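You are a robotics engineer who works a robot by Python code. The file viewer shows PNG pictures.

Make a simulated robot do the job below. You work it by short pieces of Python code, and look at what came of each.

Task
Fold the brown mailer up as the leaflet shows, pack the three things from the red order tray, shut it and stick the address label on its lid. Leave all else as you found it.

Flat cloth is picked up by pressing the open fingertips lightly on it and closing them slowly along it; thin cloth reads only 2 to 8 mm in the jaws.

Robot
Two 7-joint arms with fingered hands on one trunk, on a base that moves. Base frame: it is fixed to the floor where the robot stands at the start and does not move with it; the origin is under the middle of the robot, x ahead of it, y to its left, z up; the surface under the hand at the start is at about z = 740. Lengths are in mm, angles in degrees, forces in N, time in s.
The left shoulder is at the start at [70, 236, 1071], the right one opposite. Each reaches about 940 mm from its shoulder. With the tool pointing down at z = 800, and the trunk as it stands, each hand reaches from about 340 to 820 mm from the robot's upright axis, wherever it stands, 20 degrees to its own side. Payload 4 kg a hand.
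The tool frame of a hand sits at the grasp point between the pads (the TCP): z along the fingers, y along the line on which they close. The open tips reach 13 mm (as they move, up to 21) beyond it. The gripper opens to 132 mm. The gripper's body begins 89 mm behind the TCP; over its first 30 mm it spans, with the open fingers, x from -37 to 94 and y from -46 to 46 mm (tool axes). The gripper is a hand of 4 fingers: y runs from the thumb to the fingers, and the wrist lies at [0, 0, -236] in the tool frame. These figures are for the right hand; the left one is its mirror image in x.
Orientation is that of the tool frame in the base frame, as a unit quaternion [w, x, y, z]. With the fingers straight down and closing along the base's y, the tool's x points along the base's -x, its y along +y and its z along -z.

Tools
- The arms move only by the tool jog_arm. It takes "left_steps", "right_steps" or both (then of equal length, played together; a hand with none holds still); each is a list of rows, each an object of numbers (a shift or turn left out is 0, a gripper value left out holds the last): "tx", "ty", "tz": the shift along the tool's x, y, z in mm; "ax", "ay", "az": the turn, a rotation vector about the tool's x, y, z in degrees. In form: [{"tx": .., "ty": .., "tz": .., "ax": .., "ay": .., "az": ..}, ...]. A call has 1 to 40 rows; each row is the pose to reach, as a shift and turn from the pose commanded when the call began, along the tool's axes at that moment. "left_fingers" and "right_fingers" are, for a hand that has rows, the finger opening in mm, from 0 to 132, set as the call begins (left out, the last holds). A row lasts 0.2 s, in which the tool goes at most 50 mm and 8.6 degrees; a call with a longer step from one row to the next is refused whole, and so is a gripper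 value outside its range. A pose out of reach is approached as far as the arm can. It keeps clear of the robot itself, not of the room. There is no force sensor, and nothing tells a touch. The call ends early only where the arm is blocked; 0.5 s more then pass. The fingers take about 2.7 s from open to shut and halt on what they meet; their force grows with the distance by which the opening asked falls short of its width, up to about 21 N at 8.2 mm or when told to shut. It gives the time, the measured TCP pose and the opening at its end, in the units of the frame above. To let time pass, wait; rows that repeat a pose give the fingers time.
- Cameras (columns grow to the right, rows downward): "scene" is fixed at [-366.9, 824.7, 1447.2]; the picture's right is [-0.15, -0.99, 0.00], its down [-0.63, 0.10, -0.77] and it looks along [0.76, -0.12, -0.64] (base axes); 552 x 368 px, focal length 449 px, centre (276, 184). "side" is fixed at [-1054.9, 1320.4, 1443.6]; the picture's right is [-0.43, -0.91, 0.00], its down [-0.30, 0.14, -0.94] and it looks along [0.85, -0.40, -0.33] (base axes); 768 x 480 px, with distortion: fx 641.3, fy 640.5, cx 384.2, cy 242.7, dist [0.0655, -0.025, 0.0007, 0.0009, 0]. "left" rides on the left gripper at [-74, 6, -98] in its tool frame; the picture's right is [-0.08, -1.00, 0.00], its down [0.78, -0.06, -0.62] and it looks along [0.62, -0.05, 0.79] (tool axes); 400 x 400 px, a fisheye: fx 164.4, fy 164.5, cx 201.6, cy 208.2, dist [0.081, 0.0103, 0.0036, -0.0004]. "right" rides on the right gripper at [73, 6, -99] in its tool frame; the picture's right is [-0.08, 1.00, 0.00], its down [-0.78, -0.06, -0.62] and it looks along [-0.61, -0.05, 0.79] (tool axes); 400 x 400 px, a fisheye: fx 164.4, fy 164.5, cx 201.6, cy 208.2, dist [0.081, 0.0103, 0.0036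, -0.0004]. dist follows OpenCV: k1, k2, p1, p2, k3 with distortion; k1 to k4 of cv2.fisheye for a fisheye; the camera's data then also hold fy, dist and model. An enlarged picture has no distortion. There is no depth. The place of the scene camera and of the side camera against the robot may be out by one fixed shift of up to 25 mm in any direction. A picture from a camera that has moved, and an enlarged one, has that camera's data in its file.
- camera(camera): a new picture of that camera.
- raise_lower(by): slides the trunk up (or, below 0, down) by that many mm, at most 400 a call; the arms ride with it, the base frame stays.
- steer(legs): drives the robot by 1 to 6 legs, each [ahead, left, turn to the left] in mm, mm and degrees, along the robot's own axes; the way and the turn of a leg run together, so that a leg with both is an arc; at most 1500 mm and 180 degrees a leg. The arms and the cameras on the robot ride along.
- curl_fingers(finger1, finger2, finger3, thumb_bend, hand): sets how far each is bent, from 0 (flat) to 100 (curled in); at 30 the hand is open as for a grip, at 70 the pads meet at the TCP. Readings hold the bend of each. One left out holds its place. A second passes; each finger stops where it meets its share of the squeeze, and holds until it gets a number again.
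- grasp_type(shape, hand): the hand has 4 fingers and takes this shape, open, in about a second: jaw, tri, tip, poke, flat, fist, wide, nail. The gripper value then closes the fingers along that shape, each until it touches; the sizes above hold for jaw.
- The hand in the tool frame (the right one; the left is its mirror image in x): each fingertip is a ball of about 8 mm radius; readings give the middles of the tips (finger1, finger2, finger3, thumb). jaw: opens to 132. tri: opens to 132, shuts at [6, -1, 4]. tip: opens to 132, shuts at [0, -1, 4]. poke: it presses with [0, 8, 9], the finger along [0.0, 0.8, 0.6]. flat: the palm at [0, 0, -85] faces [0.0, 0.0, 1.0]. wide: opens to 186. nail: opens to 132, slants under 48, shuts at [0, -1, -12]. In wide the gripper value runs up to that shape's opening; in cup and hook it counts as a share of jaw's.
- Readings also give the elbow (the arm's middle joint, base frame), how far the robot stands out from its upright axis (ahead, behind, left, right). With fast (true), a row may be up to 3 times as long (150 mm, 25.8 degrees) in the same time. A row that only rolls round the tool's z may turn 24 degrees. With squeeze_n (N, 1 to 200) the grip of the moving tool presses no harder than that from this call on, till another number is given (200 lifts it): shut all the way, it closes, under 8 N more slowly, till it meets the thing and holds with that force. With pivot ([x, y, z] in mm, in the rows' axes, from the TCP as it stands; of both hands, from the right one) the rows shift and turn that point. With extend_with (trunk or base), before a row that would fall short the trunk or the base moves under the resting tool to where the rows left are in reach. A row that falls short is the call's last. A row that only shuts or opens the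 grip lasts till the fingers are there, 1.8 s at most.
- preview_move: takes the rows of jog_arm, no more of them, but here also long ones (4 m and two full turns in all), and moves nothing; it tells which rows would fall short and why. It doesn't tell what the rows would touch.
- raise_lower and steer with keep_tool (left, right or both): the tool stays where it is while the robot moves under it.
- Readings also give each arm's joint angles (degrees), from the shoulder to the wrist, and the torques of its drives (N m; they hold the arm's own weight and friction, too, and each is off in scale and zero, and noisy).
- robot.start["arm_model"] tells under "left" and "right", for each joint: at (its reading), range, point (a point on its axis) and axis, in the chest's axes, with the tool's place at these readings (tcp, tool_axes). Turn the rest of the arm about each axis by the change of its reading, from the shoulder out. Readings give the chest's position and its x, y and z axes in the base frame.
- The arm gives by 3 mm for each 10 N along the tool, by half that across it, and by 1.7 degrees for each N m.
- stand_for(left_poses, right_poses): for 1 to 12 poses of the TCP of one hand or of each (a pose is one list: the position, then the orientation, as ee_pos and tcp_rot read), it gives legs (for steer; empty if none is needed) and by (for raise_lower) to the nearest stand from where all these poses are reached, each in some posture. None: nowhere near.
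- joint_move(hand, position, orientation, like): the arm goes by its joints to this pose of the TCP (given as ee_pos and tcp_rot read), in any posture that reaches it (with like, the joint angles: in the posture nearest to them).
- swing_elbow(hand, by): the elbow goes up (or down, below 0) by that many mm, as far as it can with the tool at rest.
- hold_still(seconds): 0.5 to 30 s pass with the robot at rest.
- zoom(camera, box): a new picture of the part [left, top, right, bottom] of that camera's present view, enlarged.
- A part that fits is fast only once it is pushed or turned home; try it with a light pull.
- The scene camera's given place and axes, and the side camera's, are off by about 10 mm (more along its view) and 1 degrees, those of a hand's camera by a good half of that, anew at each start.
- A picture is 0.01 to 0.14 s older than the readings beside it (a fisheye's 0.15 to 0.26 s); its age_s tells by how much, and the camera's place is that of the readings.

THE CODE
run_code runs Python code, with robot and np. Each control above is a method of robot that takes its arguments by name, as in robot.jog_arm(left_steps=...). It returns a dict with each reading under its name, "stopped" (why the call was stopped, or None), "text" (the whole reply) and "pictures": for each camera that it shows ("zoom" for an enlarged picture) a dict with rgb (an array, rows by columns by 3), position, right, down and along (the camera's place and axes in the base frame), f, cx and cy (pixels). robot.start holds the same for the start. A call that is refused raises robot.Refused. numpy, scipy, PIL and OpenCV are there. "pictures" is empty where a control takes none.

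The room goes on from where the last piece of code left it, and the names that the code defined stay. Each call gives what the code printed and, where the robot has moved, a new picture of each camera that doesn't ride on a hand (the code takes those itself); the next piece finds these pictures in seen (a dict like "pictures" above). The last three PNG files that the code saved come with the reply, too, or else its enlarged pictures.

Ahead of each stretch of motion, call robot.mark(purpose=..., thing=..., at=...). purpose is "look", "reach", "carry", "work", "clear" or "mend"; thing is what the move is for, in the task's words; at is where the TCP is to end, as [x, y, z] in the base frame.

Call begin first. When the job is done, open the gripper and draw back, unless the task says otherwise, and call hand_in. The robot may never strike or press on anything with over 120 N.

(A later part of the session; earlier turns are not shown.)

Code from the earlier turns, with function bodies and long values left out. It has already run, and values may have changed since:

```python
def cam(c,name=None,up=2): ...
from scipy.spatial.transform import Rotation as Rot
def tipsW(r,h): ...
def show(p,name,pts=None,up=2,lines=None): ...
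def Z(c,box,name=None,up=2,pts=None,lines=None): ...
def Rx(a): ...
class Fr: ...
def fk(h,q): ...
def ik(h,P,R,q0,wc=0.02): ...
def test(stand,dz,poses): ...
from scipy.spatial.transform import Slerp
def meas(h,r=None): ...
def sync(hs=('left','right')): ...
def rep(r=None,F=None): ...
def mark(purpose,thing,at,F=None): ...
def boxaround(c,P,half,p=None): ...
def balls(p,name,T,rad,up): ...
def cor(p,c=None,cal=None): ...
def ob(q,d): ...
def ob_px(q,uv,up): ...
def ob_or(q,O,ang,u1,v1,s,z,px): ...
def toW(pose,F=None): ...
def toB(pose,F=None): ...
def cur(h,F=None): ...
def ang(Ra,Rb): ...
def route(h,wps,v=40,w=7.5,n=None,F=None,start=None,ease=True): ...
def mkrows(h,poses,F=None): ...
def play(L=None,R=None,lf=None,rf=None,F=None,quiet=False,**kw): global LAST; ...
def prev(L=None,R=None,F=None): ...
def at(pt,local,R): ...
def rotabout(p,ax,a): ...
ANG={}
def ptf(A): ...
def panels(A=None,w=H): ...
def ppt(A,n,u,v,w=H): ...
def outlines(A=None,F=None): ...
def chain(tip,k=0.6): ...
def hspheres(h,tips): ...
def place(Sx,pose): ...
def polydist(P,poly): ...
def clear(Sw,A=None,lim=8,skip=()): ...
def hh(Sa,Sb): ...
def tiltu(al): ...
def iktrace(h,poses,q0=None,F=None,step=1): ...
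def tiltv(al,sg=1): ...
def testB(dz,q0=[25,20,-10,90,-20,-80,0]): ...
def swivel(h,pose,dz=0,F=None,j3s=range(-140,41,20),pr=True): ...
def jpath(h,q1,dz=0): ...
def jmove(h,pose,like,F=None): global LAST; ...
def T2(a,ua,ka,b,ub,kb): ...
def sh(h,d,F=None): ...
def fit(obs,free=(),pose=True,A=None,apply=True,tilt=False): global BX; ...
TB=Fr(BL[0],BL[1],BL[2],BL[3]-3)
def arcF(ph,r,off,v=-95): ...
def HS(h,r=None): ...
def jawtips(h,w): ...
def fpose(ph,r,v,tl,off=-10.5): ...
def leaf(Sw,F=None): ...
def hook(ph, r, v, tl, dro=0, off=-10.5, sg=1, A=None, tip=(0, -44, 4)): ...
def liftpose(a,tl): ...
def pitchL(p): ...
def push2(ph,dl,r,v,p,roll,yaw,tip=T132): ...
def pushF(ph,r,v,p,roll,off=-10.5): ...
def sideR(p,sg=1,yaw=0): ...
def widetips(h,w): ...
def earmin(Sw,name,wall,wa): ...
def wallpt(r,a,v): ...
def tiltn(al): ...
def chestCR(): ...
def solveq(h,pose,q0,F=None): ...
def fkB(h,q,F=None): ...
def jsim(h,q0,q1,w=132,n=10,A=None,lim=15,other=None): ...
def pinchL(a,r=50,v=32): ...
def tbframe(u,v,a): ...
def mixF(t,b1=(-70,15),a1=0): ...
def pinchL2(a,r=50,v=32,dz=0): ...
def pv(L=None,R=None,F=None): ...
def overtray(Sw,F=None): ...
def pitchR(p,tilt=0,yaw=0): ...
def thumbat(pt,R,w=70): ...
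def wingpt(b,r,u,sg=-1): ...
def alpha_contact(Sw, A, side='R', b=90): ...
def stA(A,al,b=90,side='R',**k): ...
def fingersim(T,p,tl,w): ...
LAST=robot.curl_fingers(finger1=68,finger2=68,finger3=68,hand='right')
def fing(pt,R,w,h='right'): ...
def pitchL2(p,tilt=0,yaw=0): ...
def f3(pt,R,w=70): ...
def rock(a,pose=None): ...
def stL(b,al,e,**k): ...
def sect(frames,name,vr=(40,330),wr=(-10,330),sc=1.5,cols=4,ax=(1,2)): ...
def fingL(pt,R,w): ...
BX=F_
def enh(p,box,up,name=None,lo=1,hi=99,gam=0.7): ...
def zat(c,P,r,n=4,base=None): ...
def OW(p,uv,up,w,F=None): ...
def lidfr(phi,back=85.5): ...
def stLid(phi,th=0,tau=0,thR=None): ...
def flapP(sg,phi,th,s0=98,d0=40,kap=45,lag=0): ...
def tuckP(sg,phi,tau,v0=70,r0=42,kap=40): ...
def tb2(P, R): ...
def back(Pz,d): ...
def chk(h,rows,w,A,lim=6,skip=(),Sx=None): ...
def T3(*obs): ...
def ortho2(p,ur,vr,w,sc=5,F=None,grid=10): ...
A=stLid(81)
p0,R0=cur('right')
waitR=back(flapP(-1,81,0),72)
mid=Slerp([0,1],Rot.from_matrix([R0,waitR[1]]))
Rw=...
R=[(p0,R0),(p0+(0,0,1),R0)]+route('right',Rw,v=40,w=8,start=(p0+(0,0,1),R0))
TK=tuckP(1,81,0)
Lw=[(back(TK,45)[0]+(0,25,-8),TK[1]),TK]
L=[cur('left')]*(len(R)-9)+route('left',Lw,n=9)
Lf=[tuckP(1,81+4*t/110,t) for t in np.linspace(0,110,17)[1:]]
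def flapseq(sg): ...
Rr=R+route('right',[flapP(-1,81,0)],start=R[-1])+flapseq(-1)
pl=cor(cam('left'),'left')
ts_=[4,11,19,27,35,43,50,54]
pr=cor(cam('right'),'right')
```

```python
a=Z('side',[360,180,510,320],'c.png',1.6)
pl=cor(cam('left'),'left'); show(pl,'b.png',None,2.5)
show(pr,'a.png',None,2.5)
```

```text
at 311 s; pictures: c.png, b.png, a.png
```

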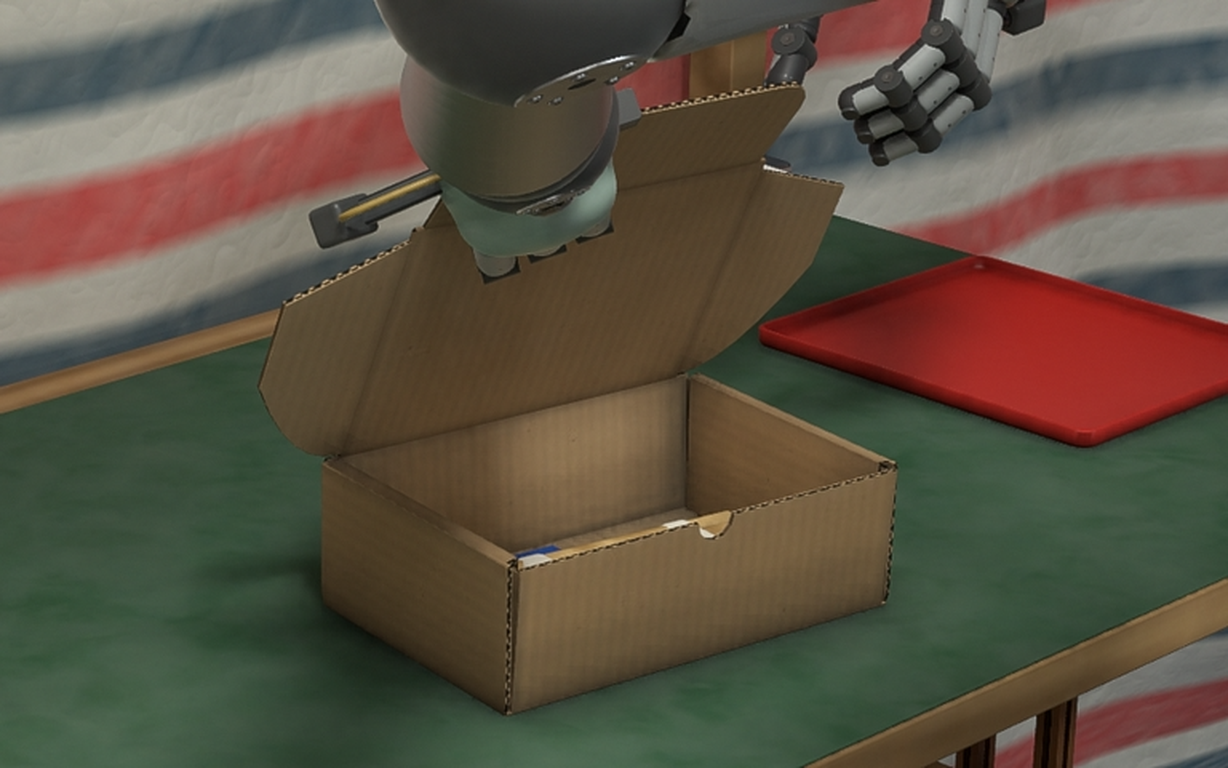

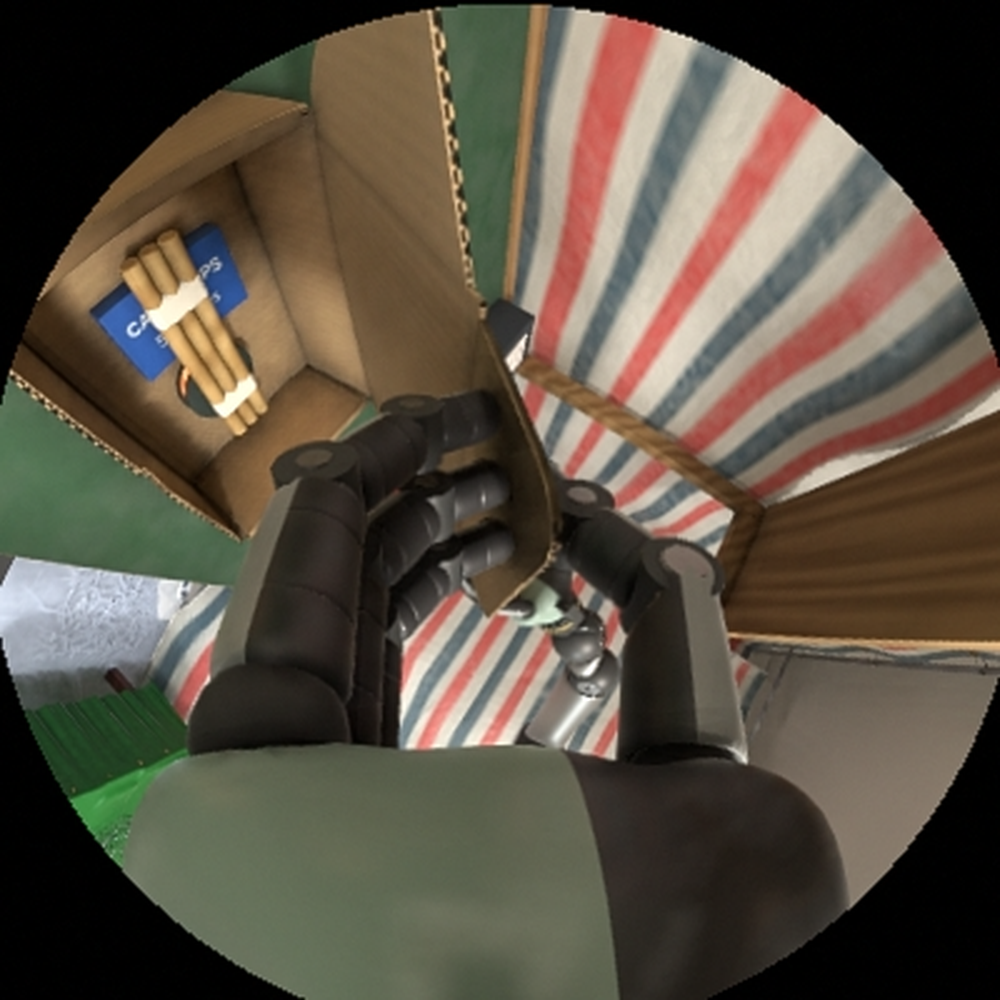

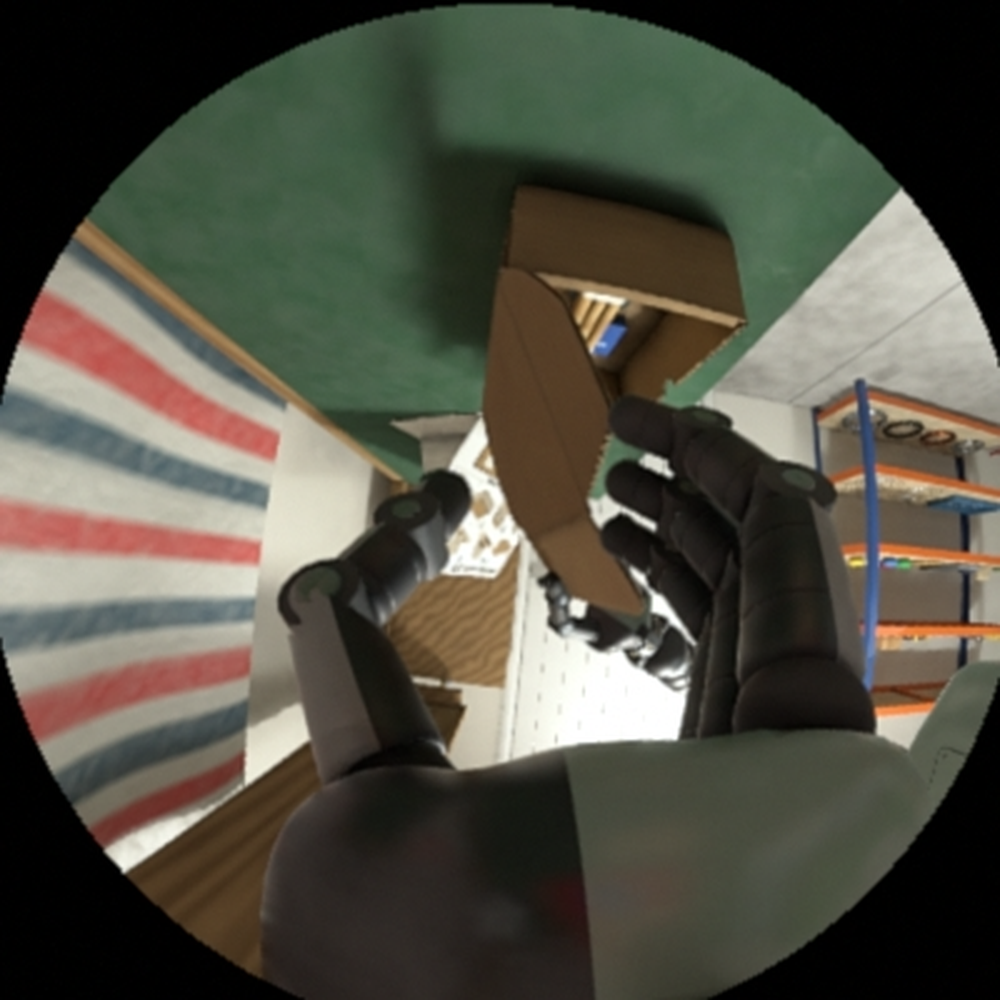

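```python
obs=[(a,(415,231),1.6,'lid',(300,107,1.5)),(a,(764,161),1.6,'lid',(300,-107,3)),(a,(843,184),1.6,'dustR',(270,-172,1.5)),(a,(283,304),1.6,'dustL',(270,172,1.5)),(a,(259,387),1.6,'dustL',(217,172,1.5)),(a,(520,568),1.6,'front',(-150,114.5,1.5)),(a,(896,470),1.6,'front',(-150,-114.5,1.5)),
(a,(508,714),1.6,'base',(-77,117.8,0.5)),(a,(322,600),1.6,'base',(77,117.8,0.5)),(a,(886,603),1.6,'base',(-77,-117,0.5)),(a,(338,457),1.6,'back',(151,107,1.5)),(a,(686,373),1.6,'back',(151,-107,3)),(a,(785,84),1.6,'tuck',(369,-80,1.5)),
(pr,(517,186),2.5,'base',(77,-118,0.5)),(pr,(728,234),2.5,'base',(-77,-118,0.5)),(pr,(746,322),2.5,'front',(-150,-114.5,1.5)),(pr,(588,517),2.5,'lid',(300,-107,1.5)),
(pl,(308,367),2.5,'base',(74,-110,3)),(pl,(235,163),2.5,'base',(74,110,3)),(pl,(480,296),2.5,'dustL',(293.5,106.2,1.5)),(pl,(243,540),2.5,'front',(-150,-114.5,1.5))]
A0=stLid(68,0,20)
F_,a_=fit(obs,free=('front','back','lid','tuck'),A=A0,apply=False,tilt=True)
show(a,'c.png',None,1.6,outlines(a_,F_))
show(pl,'b.png',None,2,outlines(a_,F_))
T_=ptf(a_)['tuck'];tw=F_.b(tipsW(LAST,'left'));print((np.linalg.inv(T_)@np.c_[tw,np.ones(4)].T).T[:,:3].round(1)-[300,0,1.5])
print(LAST['left_fingertips'])
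```

```text
res [ 0.8  3.5  3.7  1.2  2.2  1.7  2.   1.7  5.6  3.4  3.   1.4  0.8  4.7  0.8  3.1  2.8  5.8 22.6  1.8  6.2]
box in table frame [-17.4  45.6  -0.6] -9.6 [-0.6 -1.3] {'front': 87.6, 'back': 81.8, 'lid': 33.3, 'tuck': 13.4}
[[27.6 91.  11.4]
 [41.8 71.6 11.5]
 [55.9 52.7 12.1]
 [48.9 73.5 -2.9]]
[[-23.8, 9.8, 6.3], [-0.1, 5.9, 5.4], [23.2, 2.6, 4.1], [-0.1, -10.2, 4.0]]
at 311 s; pictures: c.png, b.png
```

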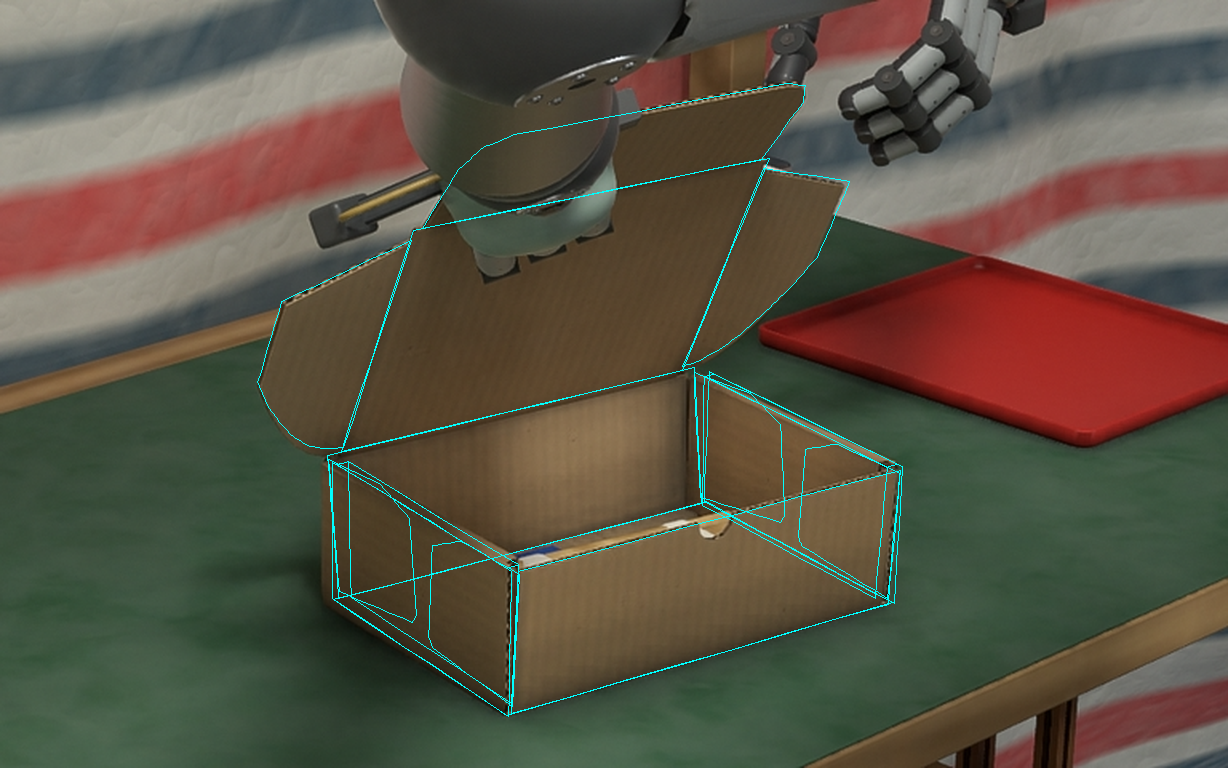

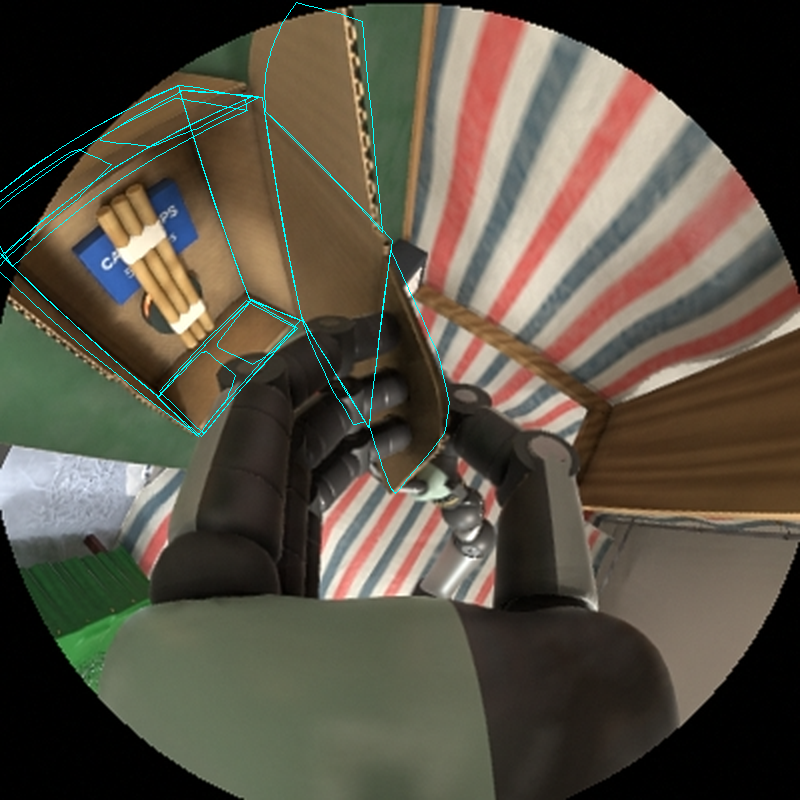

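```python
obs2=[o for i,o in enumerate(obs) if i!=18]+[(pl,(305,108),2.5,'sideL',(77.4,192.2,1.5))]
F_,a_=fit(obs2,free=('front','back','lid','tuck'),A=A0,apply=False,tilt=True)
print([round(float(TB.b(F_.w(p))[2]),1) for p in ((76,118,0),(76,-118,0),(-76,118,0),(-76,-118,0))])
show(a,'c.png',None,1.6,outlines(a_,F_))
show(pr,'b.png',None,2.5,outlines(a_,F_))
T_=ptf(a_)['tuck'];tw=F_.b(tipsW(LAST,'left'));print((np.linalg.inv(T_)@np.c_[tw,np.ones(4)].T).T[:,:3].round(1)-[300,0,1.5])
```

```text
res [0.9 2.  1.4 1.3 1.3 1.9 0.8 2.1 3.2 2.  1.2 3.3 0.8 2.6 2.9 4.6 1.1 0.9 1.2 5.1 2.1]
box in table frame [-18.6  51.    0.1] -8.56 [-0.1 -0.8] {'front': 86.5, 'back': 85.7, 'lid': 28.7, 'tuck': 14.8}
[1.0, 1.4, -1.2, -0.8]
[[22.  87.9  8.7]
 [36.6 68.8  8.9]
 [51.  50.2  9.6]
 [43.6 70.6 -5.6]]
at 311 s; pictures: c.png, b.png
```

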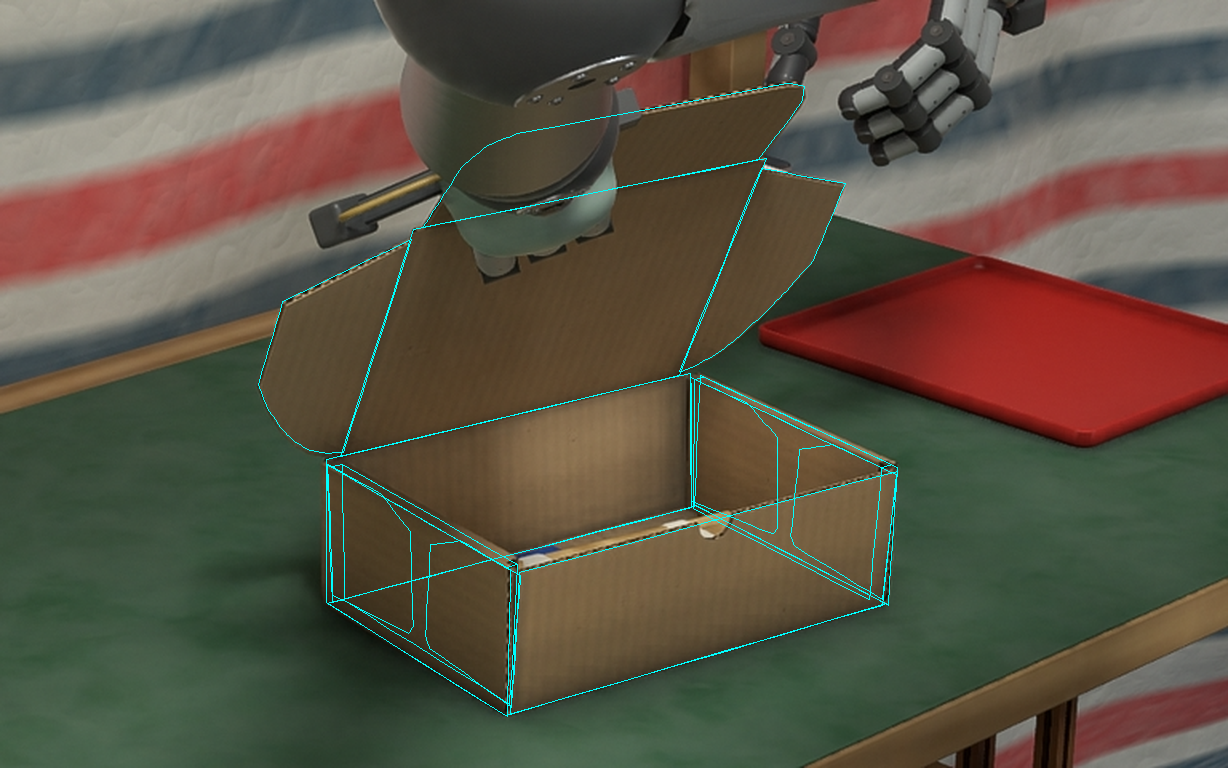

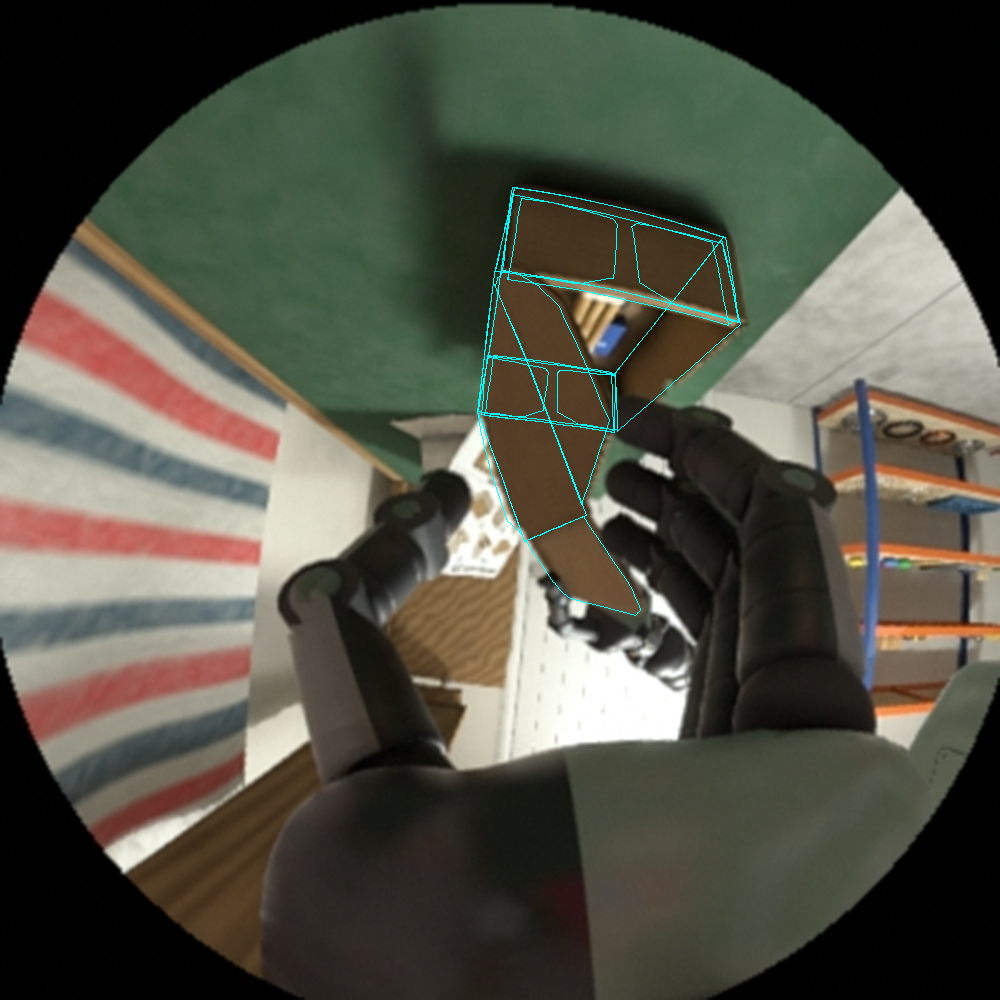

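```python
BX=Fr(F_.o[0],F_.o[1],F_.a,TB.o[2]);ANG.update(front=86.5,back=85.7)
A=stLid(65.6,0,15)
p0,R0=cur('right');print(p0.round(1))
def spineR(u,w,tilt=27,v=-114.0):
    R_=Rx(tilt)@pitchR(90,0,90);return at((u,v,w),(0,0,4.5),R_)
HP=spineR(-33,79.5);print(HP[0],HP[1][:,2])
Rw=[(p0+(-25,-22,8),R0),(np.array([-20,-185,180.]),Rx(35)@pitchR(90,0,90)),(HP[0]+(0,-14,40),HP[1]),(HP[0]+(0,0,16),HP[1])]
R=route('right',Rw,v=30)
print(len(R),pv(None,R+[HP]));chk('right',R+[HP],44,A,10)
print(jawtips('right',44)@HP[1].T+HP[0])
```

```text
[  58.8 -187.5  223.4]
[ -33.   -116.04   83.51] [-0.    0.45 -0.89]
9 every row is in reach
  right 4 [ -23. -179.  172.] {'dustR': ('th', 5.2)}
  right 5 [ -29. -158.  152.] {'dustR': ('th', -1.9)}
  right 6 [ -33. -136.  130.] {'dustR': ('th', 3.4)}
  right 8 [ -33. -116.  100.] {'sideR': ('tip1', 9.1), 'spineR': ('tip1', 9.1), 'innerR': ('thtip', 9.7)}
  right 9 [ -33. -116.   84.] {'front': ('f2', 4.8), 'earFR': ('tip2', -4.2), 'earBR': ('thtip', 8.8), 'sideR': ('thtip', -5.1), 'spineR': ('thtip', -6.5), 'innerR': ('thtip', -5.5)}
[[ -63.   -134.27   68.61]
 [ -63.   -113.77   79.05]
 [ -63.    -93.28   89.5 ]
 [  -1.5  -114.23   79.95]]
at 311 s; pictures: scene, side
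```

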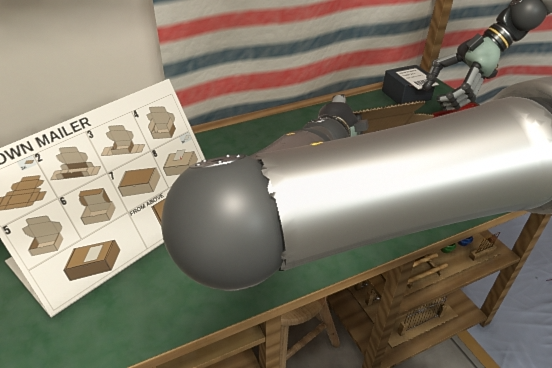

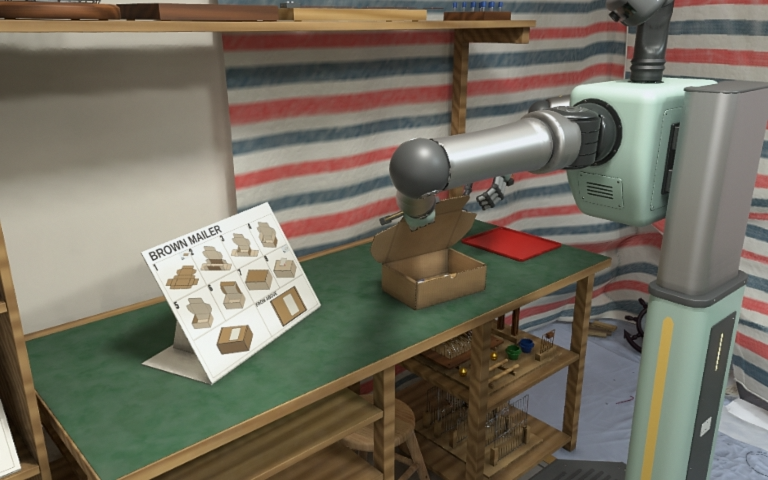

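```python
HP=spineR(-31,79.5)
Rw=[(p0+(-22,-24,4),R0),(np.array([-28,-203,172.]),Rx(38)@pitchR(90,0,90)),(np.array([-40,-158,124.]),Rx(30)@pitchR(90,0,90)),(HP[0]+(0,-1,15),HP[1])]
R=route('right',Rw,v=30)
print(len(R),pv(None,R+[HP]));chk('right',R+[HP],34,A,10)
ok=all(not clear(place(hspheres('right',jawtips('right',38)),p),A,6) for p in R[:-1])
if ok:
    mark('reach','right side wall (steady the mailer)',HP[0])
    play(R=R,rf=34)
    pr=cor(cam('right'),'right'); show(pr,'a.png',[BX.w((u,-114,77.4)) for u in (-70,-56,-30,-5,30,70)],2.5)
    a=Z('side',[360,180,510,320],'c.png',1.6,pts=[BX.w((u,-114,77.4)) for u in (-70,-56,-30,-5,30,70)])
```

```text
10 every row is in reach
  right 9 [ -31. -117.   99.] {'sideR': ('thtip', 8.8), 'spineR': ('tip2', 8.6), 'innerR': ('tip2', 9.0)}
  right 10 [ -31. -116.   84.] {'front': ('f2', 9.6), 'earFR': ('tip2', -4.3), 'sideR': ('thtip', -5.1), 'spineR': ('tip2', -6.4), 'innerR': ('tip2', -5.5)}
left tcp [-14.8  72.8 241.7] err [ 0.   1.2 -1.8] [-0.6  0.5 -0.2] w 0.0 q [  92   87 -124  132    3   -5  -91] elb [-463.  391.  476.]
   tips [[-4.9, 87.9, 223.3], [-13.5, 69.5, 234.6], [-23.0, 51.5, 245.1], [-6.9, 71.5, 249.2]]
right tcp [ -30.3 -117.8   98.1] err [ 0.7 -0.7 -0.4] [-0.2  0.2  0.2] w 33.2 q [  88   31 -108  110  -46   -6   -7] elb [ -57. -530.  467.]
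   tips [[-54.5, -136.5, 83.5], [-54.4, -115.6, 93.8], [-55.4, -94.9, 104.4], [-3.6, -115.8, 94.6]]
at 314 s; pictures: scene, side, a.png, c.png
```

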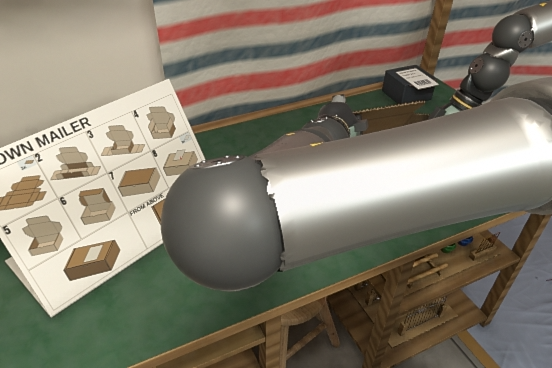

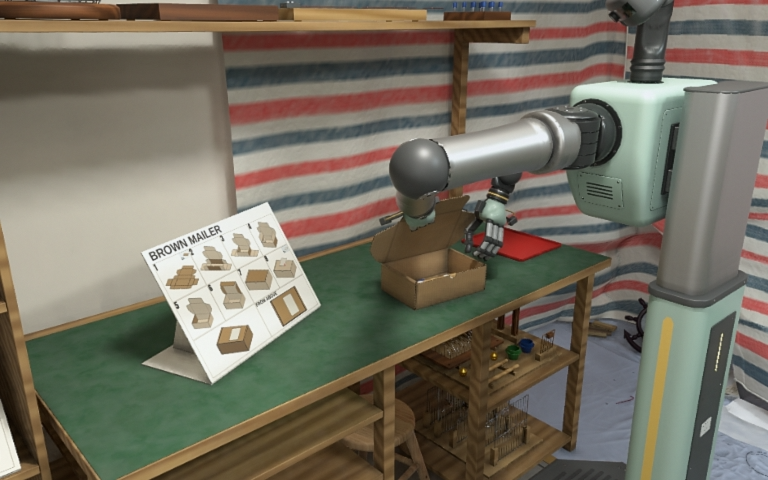

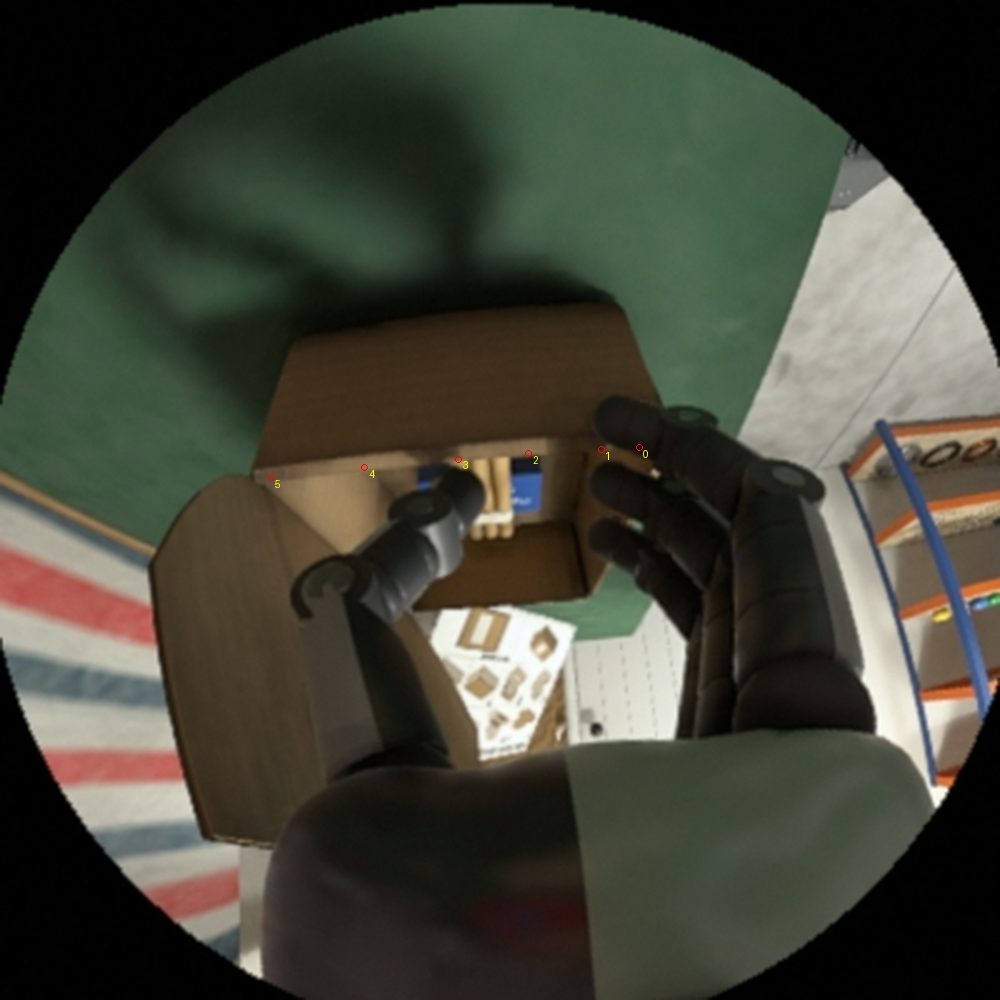

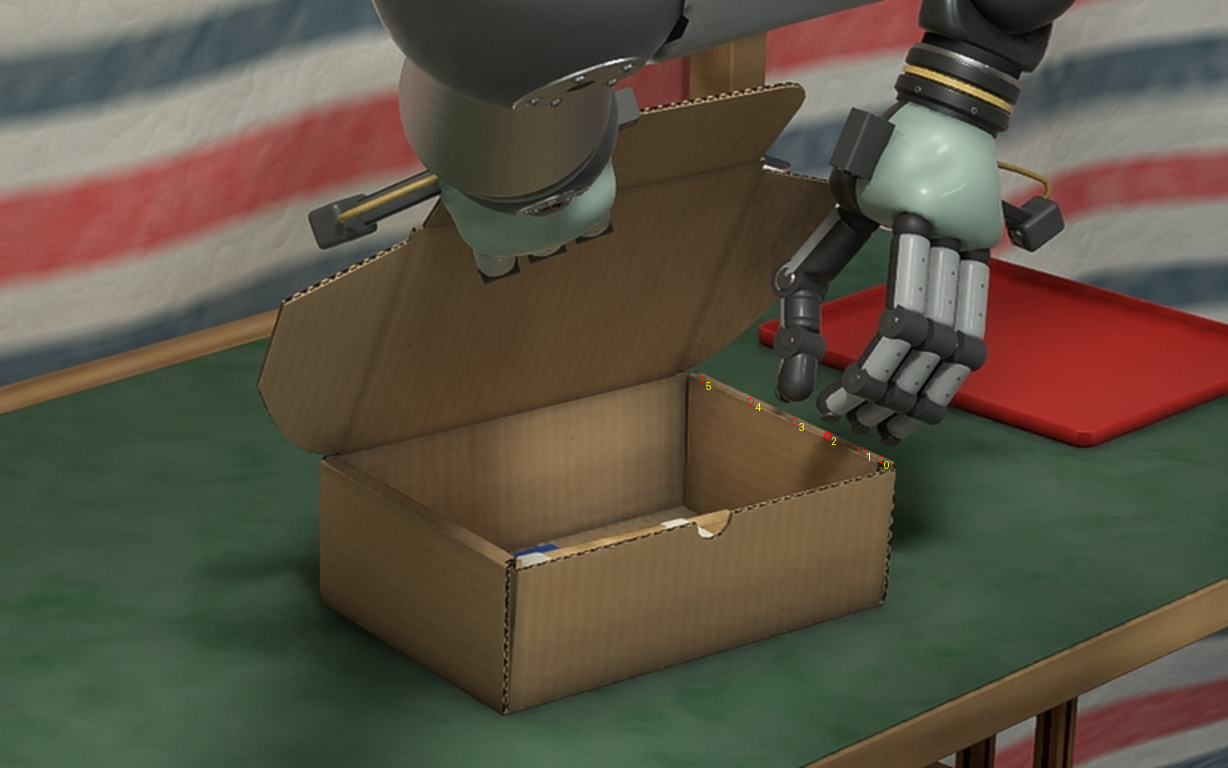

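```python
HP=spineR(-31,78.5,v=-114.6)
mark('work','right side wall (steady the mailer)',HP[0])
play(R=route('right',[HP],n=3))
# left-hand path in the new box frame
def tuckQ(phi,tau,lead,v0=72,r0=43.5,kap=40,dy=0):
    P_=tuckP(1,phi,tau,v0,r0,kap)[0];return (P_,tuckP(1,phi,tau+lead,v0,r0,kap)[1])
c=cur('left');print(c[0].round(1),tuckQ(65.6,15,0)[0].round(1),[round(ang(c[1],tuckQ(65.6,15,l)[1]),1) for l in (10,15,20,25,30)])
Wp=[tuckQ(69,30,20),tuckQ(75,52,14),tuckQ(81,80,4),tuckQ(85,108,-8)]
for p in Wp: print(p[0].round(0),p[1][:,2].round(2))
L=route('left',Wp,v=7,w=4);print(len(L),pv(L))
SRh=place(hspheres('right',jawtips('right',34)),HP)
for ph,ta in ((69,30),(75,52),(81,80),(85,108)): print(clear(SRh,stLid(ph,0,ta),12,skip=('sideR','spineR','innerR','earFR','earBR')))
a=Z('side',[360,180,510,320],'c.png',1.4)
```

```text
left tcp [-16.4  71.8 242.3] err [-1.5  0.2 -1.2] [-0.4  0.6 -0.2] w 0.0 q [  92   87 -124  132    4   -5  -90] elb [-463.  392.  475.]
   tips [[-6.5, 87.0, 224.0], [-15.0, 68.5, 235.2], [-24.4, 49.4, 244.7], [-8.5, 70.5, 249.8]]
right tcp [ -30.3 -115.8   90.7] err [0.7 0.8 8.2] [ 0.4 -0.2  0.2] w 34.8 q [  86   31 -108  110  -44   -7   -8] elb [ -58. -527.  462.]
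   tips [[-54.4, -134.4, 75.8], [-55.3, -114.1, 86.4], [-55.4, -93.0, 97.0], [-2.8, -113.7, 89.1]]
[-14.8  71.6 243.5] [ -7.5  72.  245.6] [np.float64(15.2), np.float64(11.4), np.float64(8.9), np.float64(8.8), np.float64(11.3)]
[ -6.  72. 243.] [ 0.72 -0.64 -0.25]
[  3.  72. 237.] [ 0.76 -0.64 -0.12]
[ 15.  72. 224.] [ 0.76 -0.64  0.04]
[ 29.  72. 208.] [ 0.74 -0.64  0.2 ]
14 every row is in reach
{'front': ('f2', 9.1)}
{'front': ('f2', 9.1)}
{'front': ('f2', 9.1)}
{'front': ('f2', 9.1)}
at 315 s; pictures: scene, side, c.png
```

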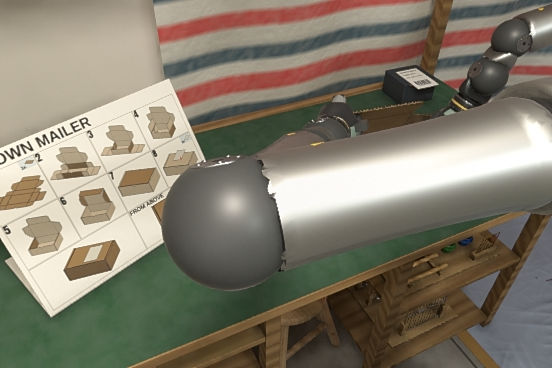

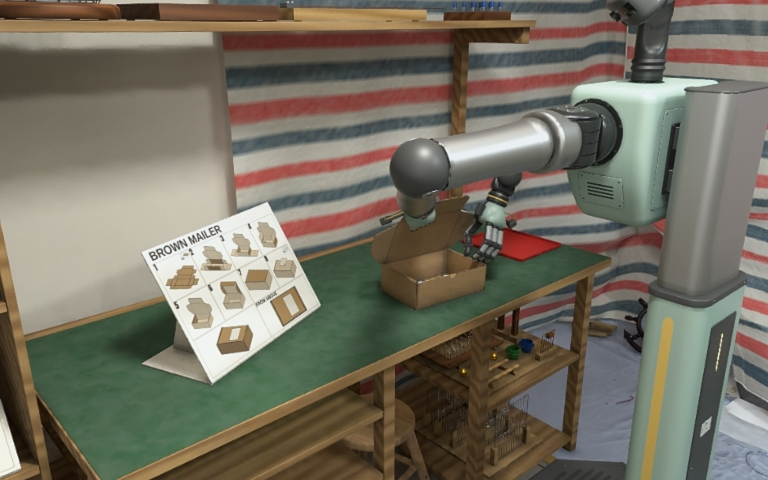

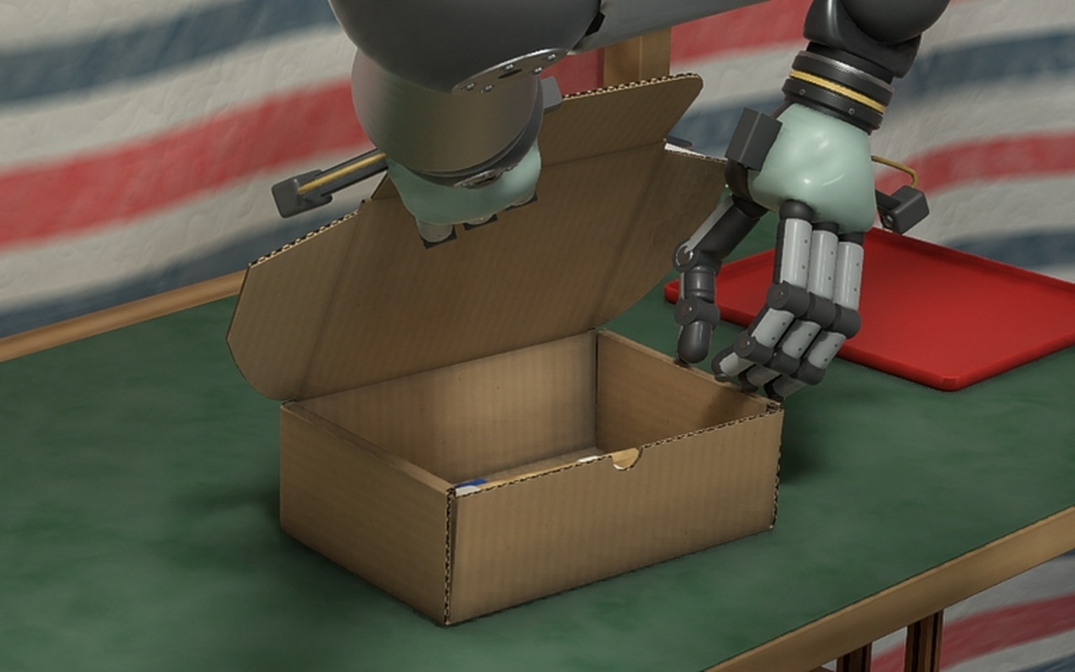

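```python
def tq(phi,tau,lead):
    P_,R_=tuckQ(phi,tau,lead,r0=45.5);return (P_+3*R_[:,1],R_)
Wp=[tq(68,28,22),tq(75,54,14),tq(81,80,4),tq(85,106,-6)]
mark('work','tuck flap of the lid',Wp[-1][0])
play(L=route('left',Wp[:2],v=5,w=4))
a=Z('side',[360,180,510,320],'c.png',1.4,lines=outlines(stLid(75,0,54)))
pl=cor(cam('left'),'left'); show(pl,'b.png',None,2)
```

```text
left tcp [ -1.7  73.2 234.3] err [-1.9  1.2  0.8] [-0.3  0.4  0.4] w 0.0 q [  77   79 -123  120   30   12 -111] elb [-422.  390.  453.]
   tips [[14.6, 88.0, 223.2], [1.2, 69.9, 228.3], [-12.8, 52.1, 232.5], [2.7, 70.8, 244.1]]
right tcp [ -30.2 -115.6   90.9] err [0.8 1.  8.4] [ 0.2 -0.2  0.2] w 33.6 q [  87   31 -109  110  -44   -6   -8] elb [ -55. -526.  468.]
   tips [[-54.3, -134.3, 76.0], [-55.2, -114.0, 86.6], [-55.3, -92.8, 97.2], [-3.7, -114.4, 87.8]]
at 317 s; pictures: scene, side, c.png, b.png
```

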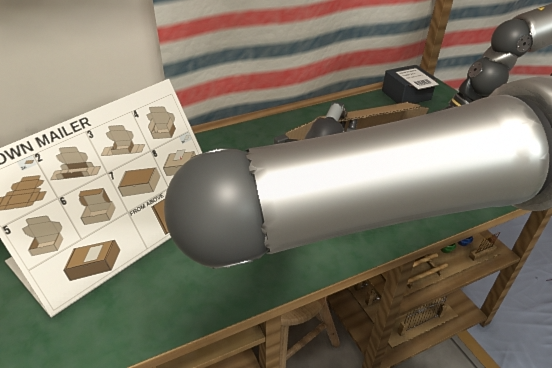

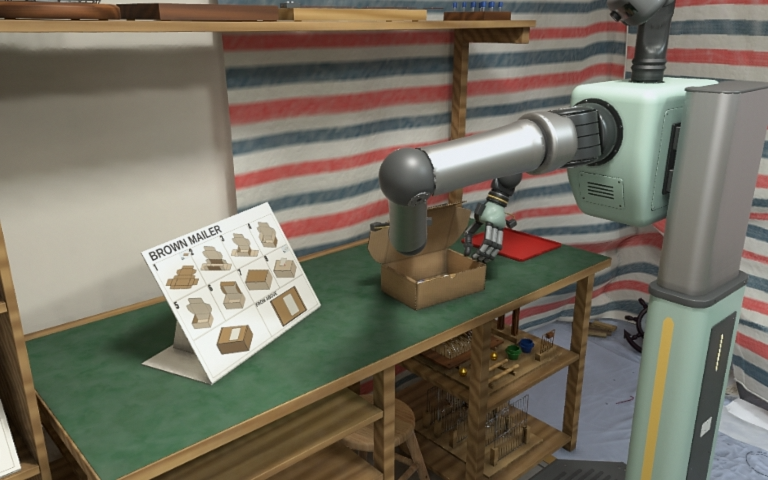

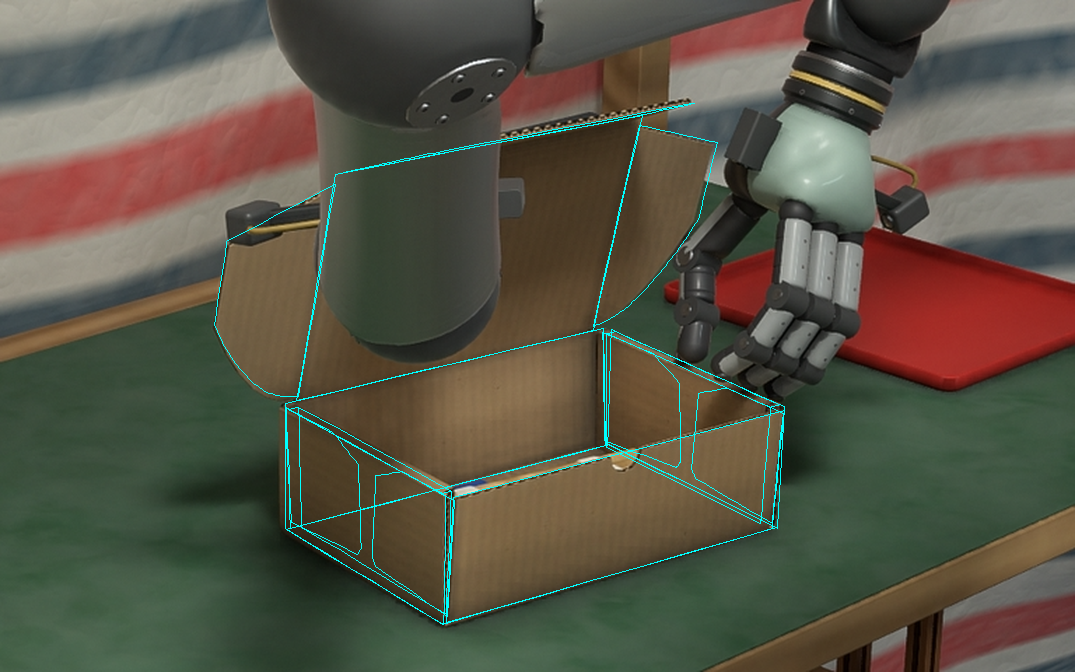

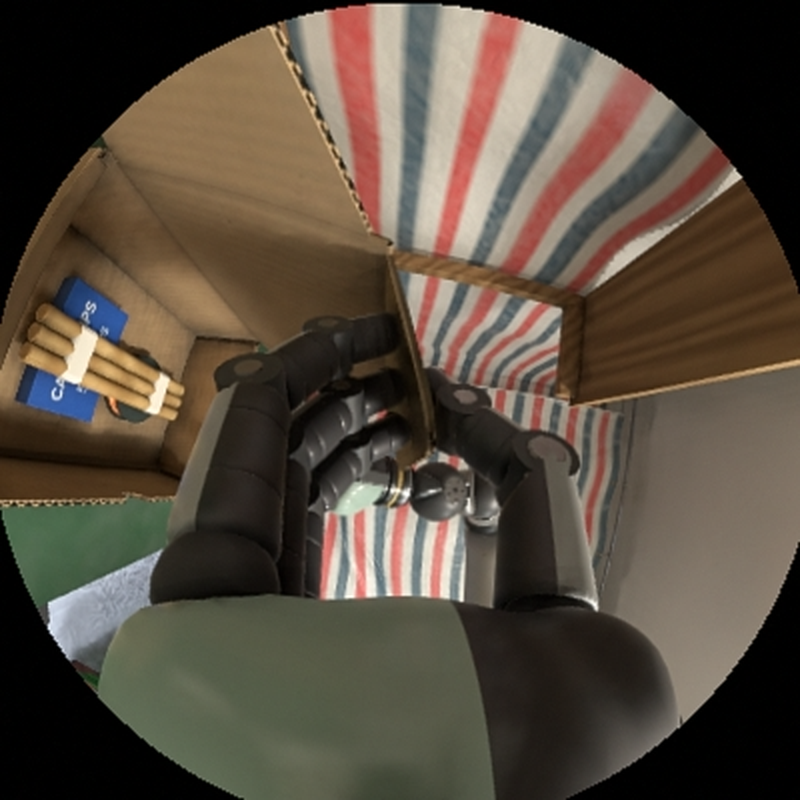

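```python
L=route('left',Wp[2:],v=7,w=4);print(len(L),pv(L))
play(L=L)
a=Z('side',[360,180,510,320],'c.png',1.4,lines=outlines(stLid(85,0,106)))
pl=cor(cam('left'),'left'); show(pl,'b.png',None,2,outlines(stLid(85,0,106)))
pr=cor(cam('right'),'right'); show(pr,'a.png',None,2,outlines(stLid(85,0,106)))
```

```text
8 every row is in reach
left tcp [ 25.7  74.4 209.6] err [-1.2  2.4  4.1] [-0.1 -0.6 -0.2] w 0.0 q [  58   63 -117   99   59   23 -119] elb [-355.  361.  383.]
   tips [[43.4, 89.9, 209.4], [30.7, 71.0, 205.2], [16.2, 53.7, 201.3], [25.3, 72.6, 219.5]]
right tcp [ -30.4 -115.1   92.4] err [0.6 1.5 9.9] [ 0.3 -0.  -0.1] w 34.9 q [  87   31 -109  109  -44   -6   -8] elb [ -55. -526.  468.]
   tips [[-54.6, -133.6, 77.6], [-55.4, -113.3, 88.2], [-55.4, -92.1, 98.8], [-2.9, -114.0, 89.7]]
at 319 s; pictures: scene, side, c.png, b.png, a.png
```

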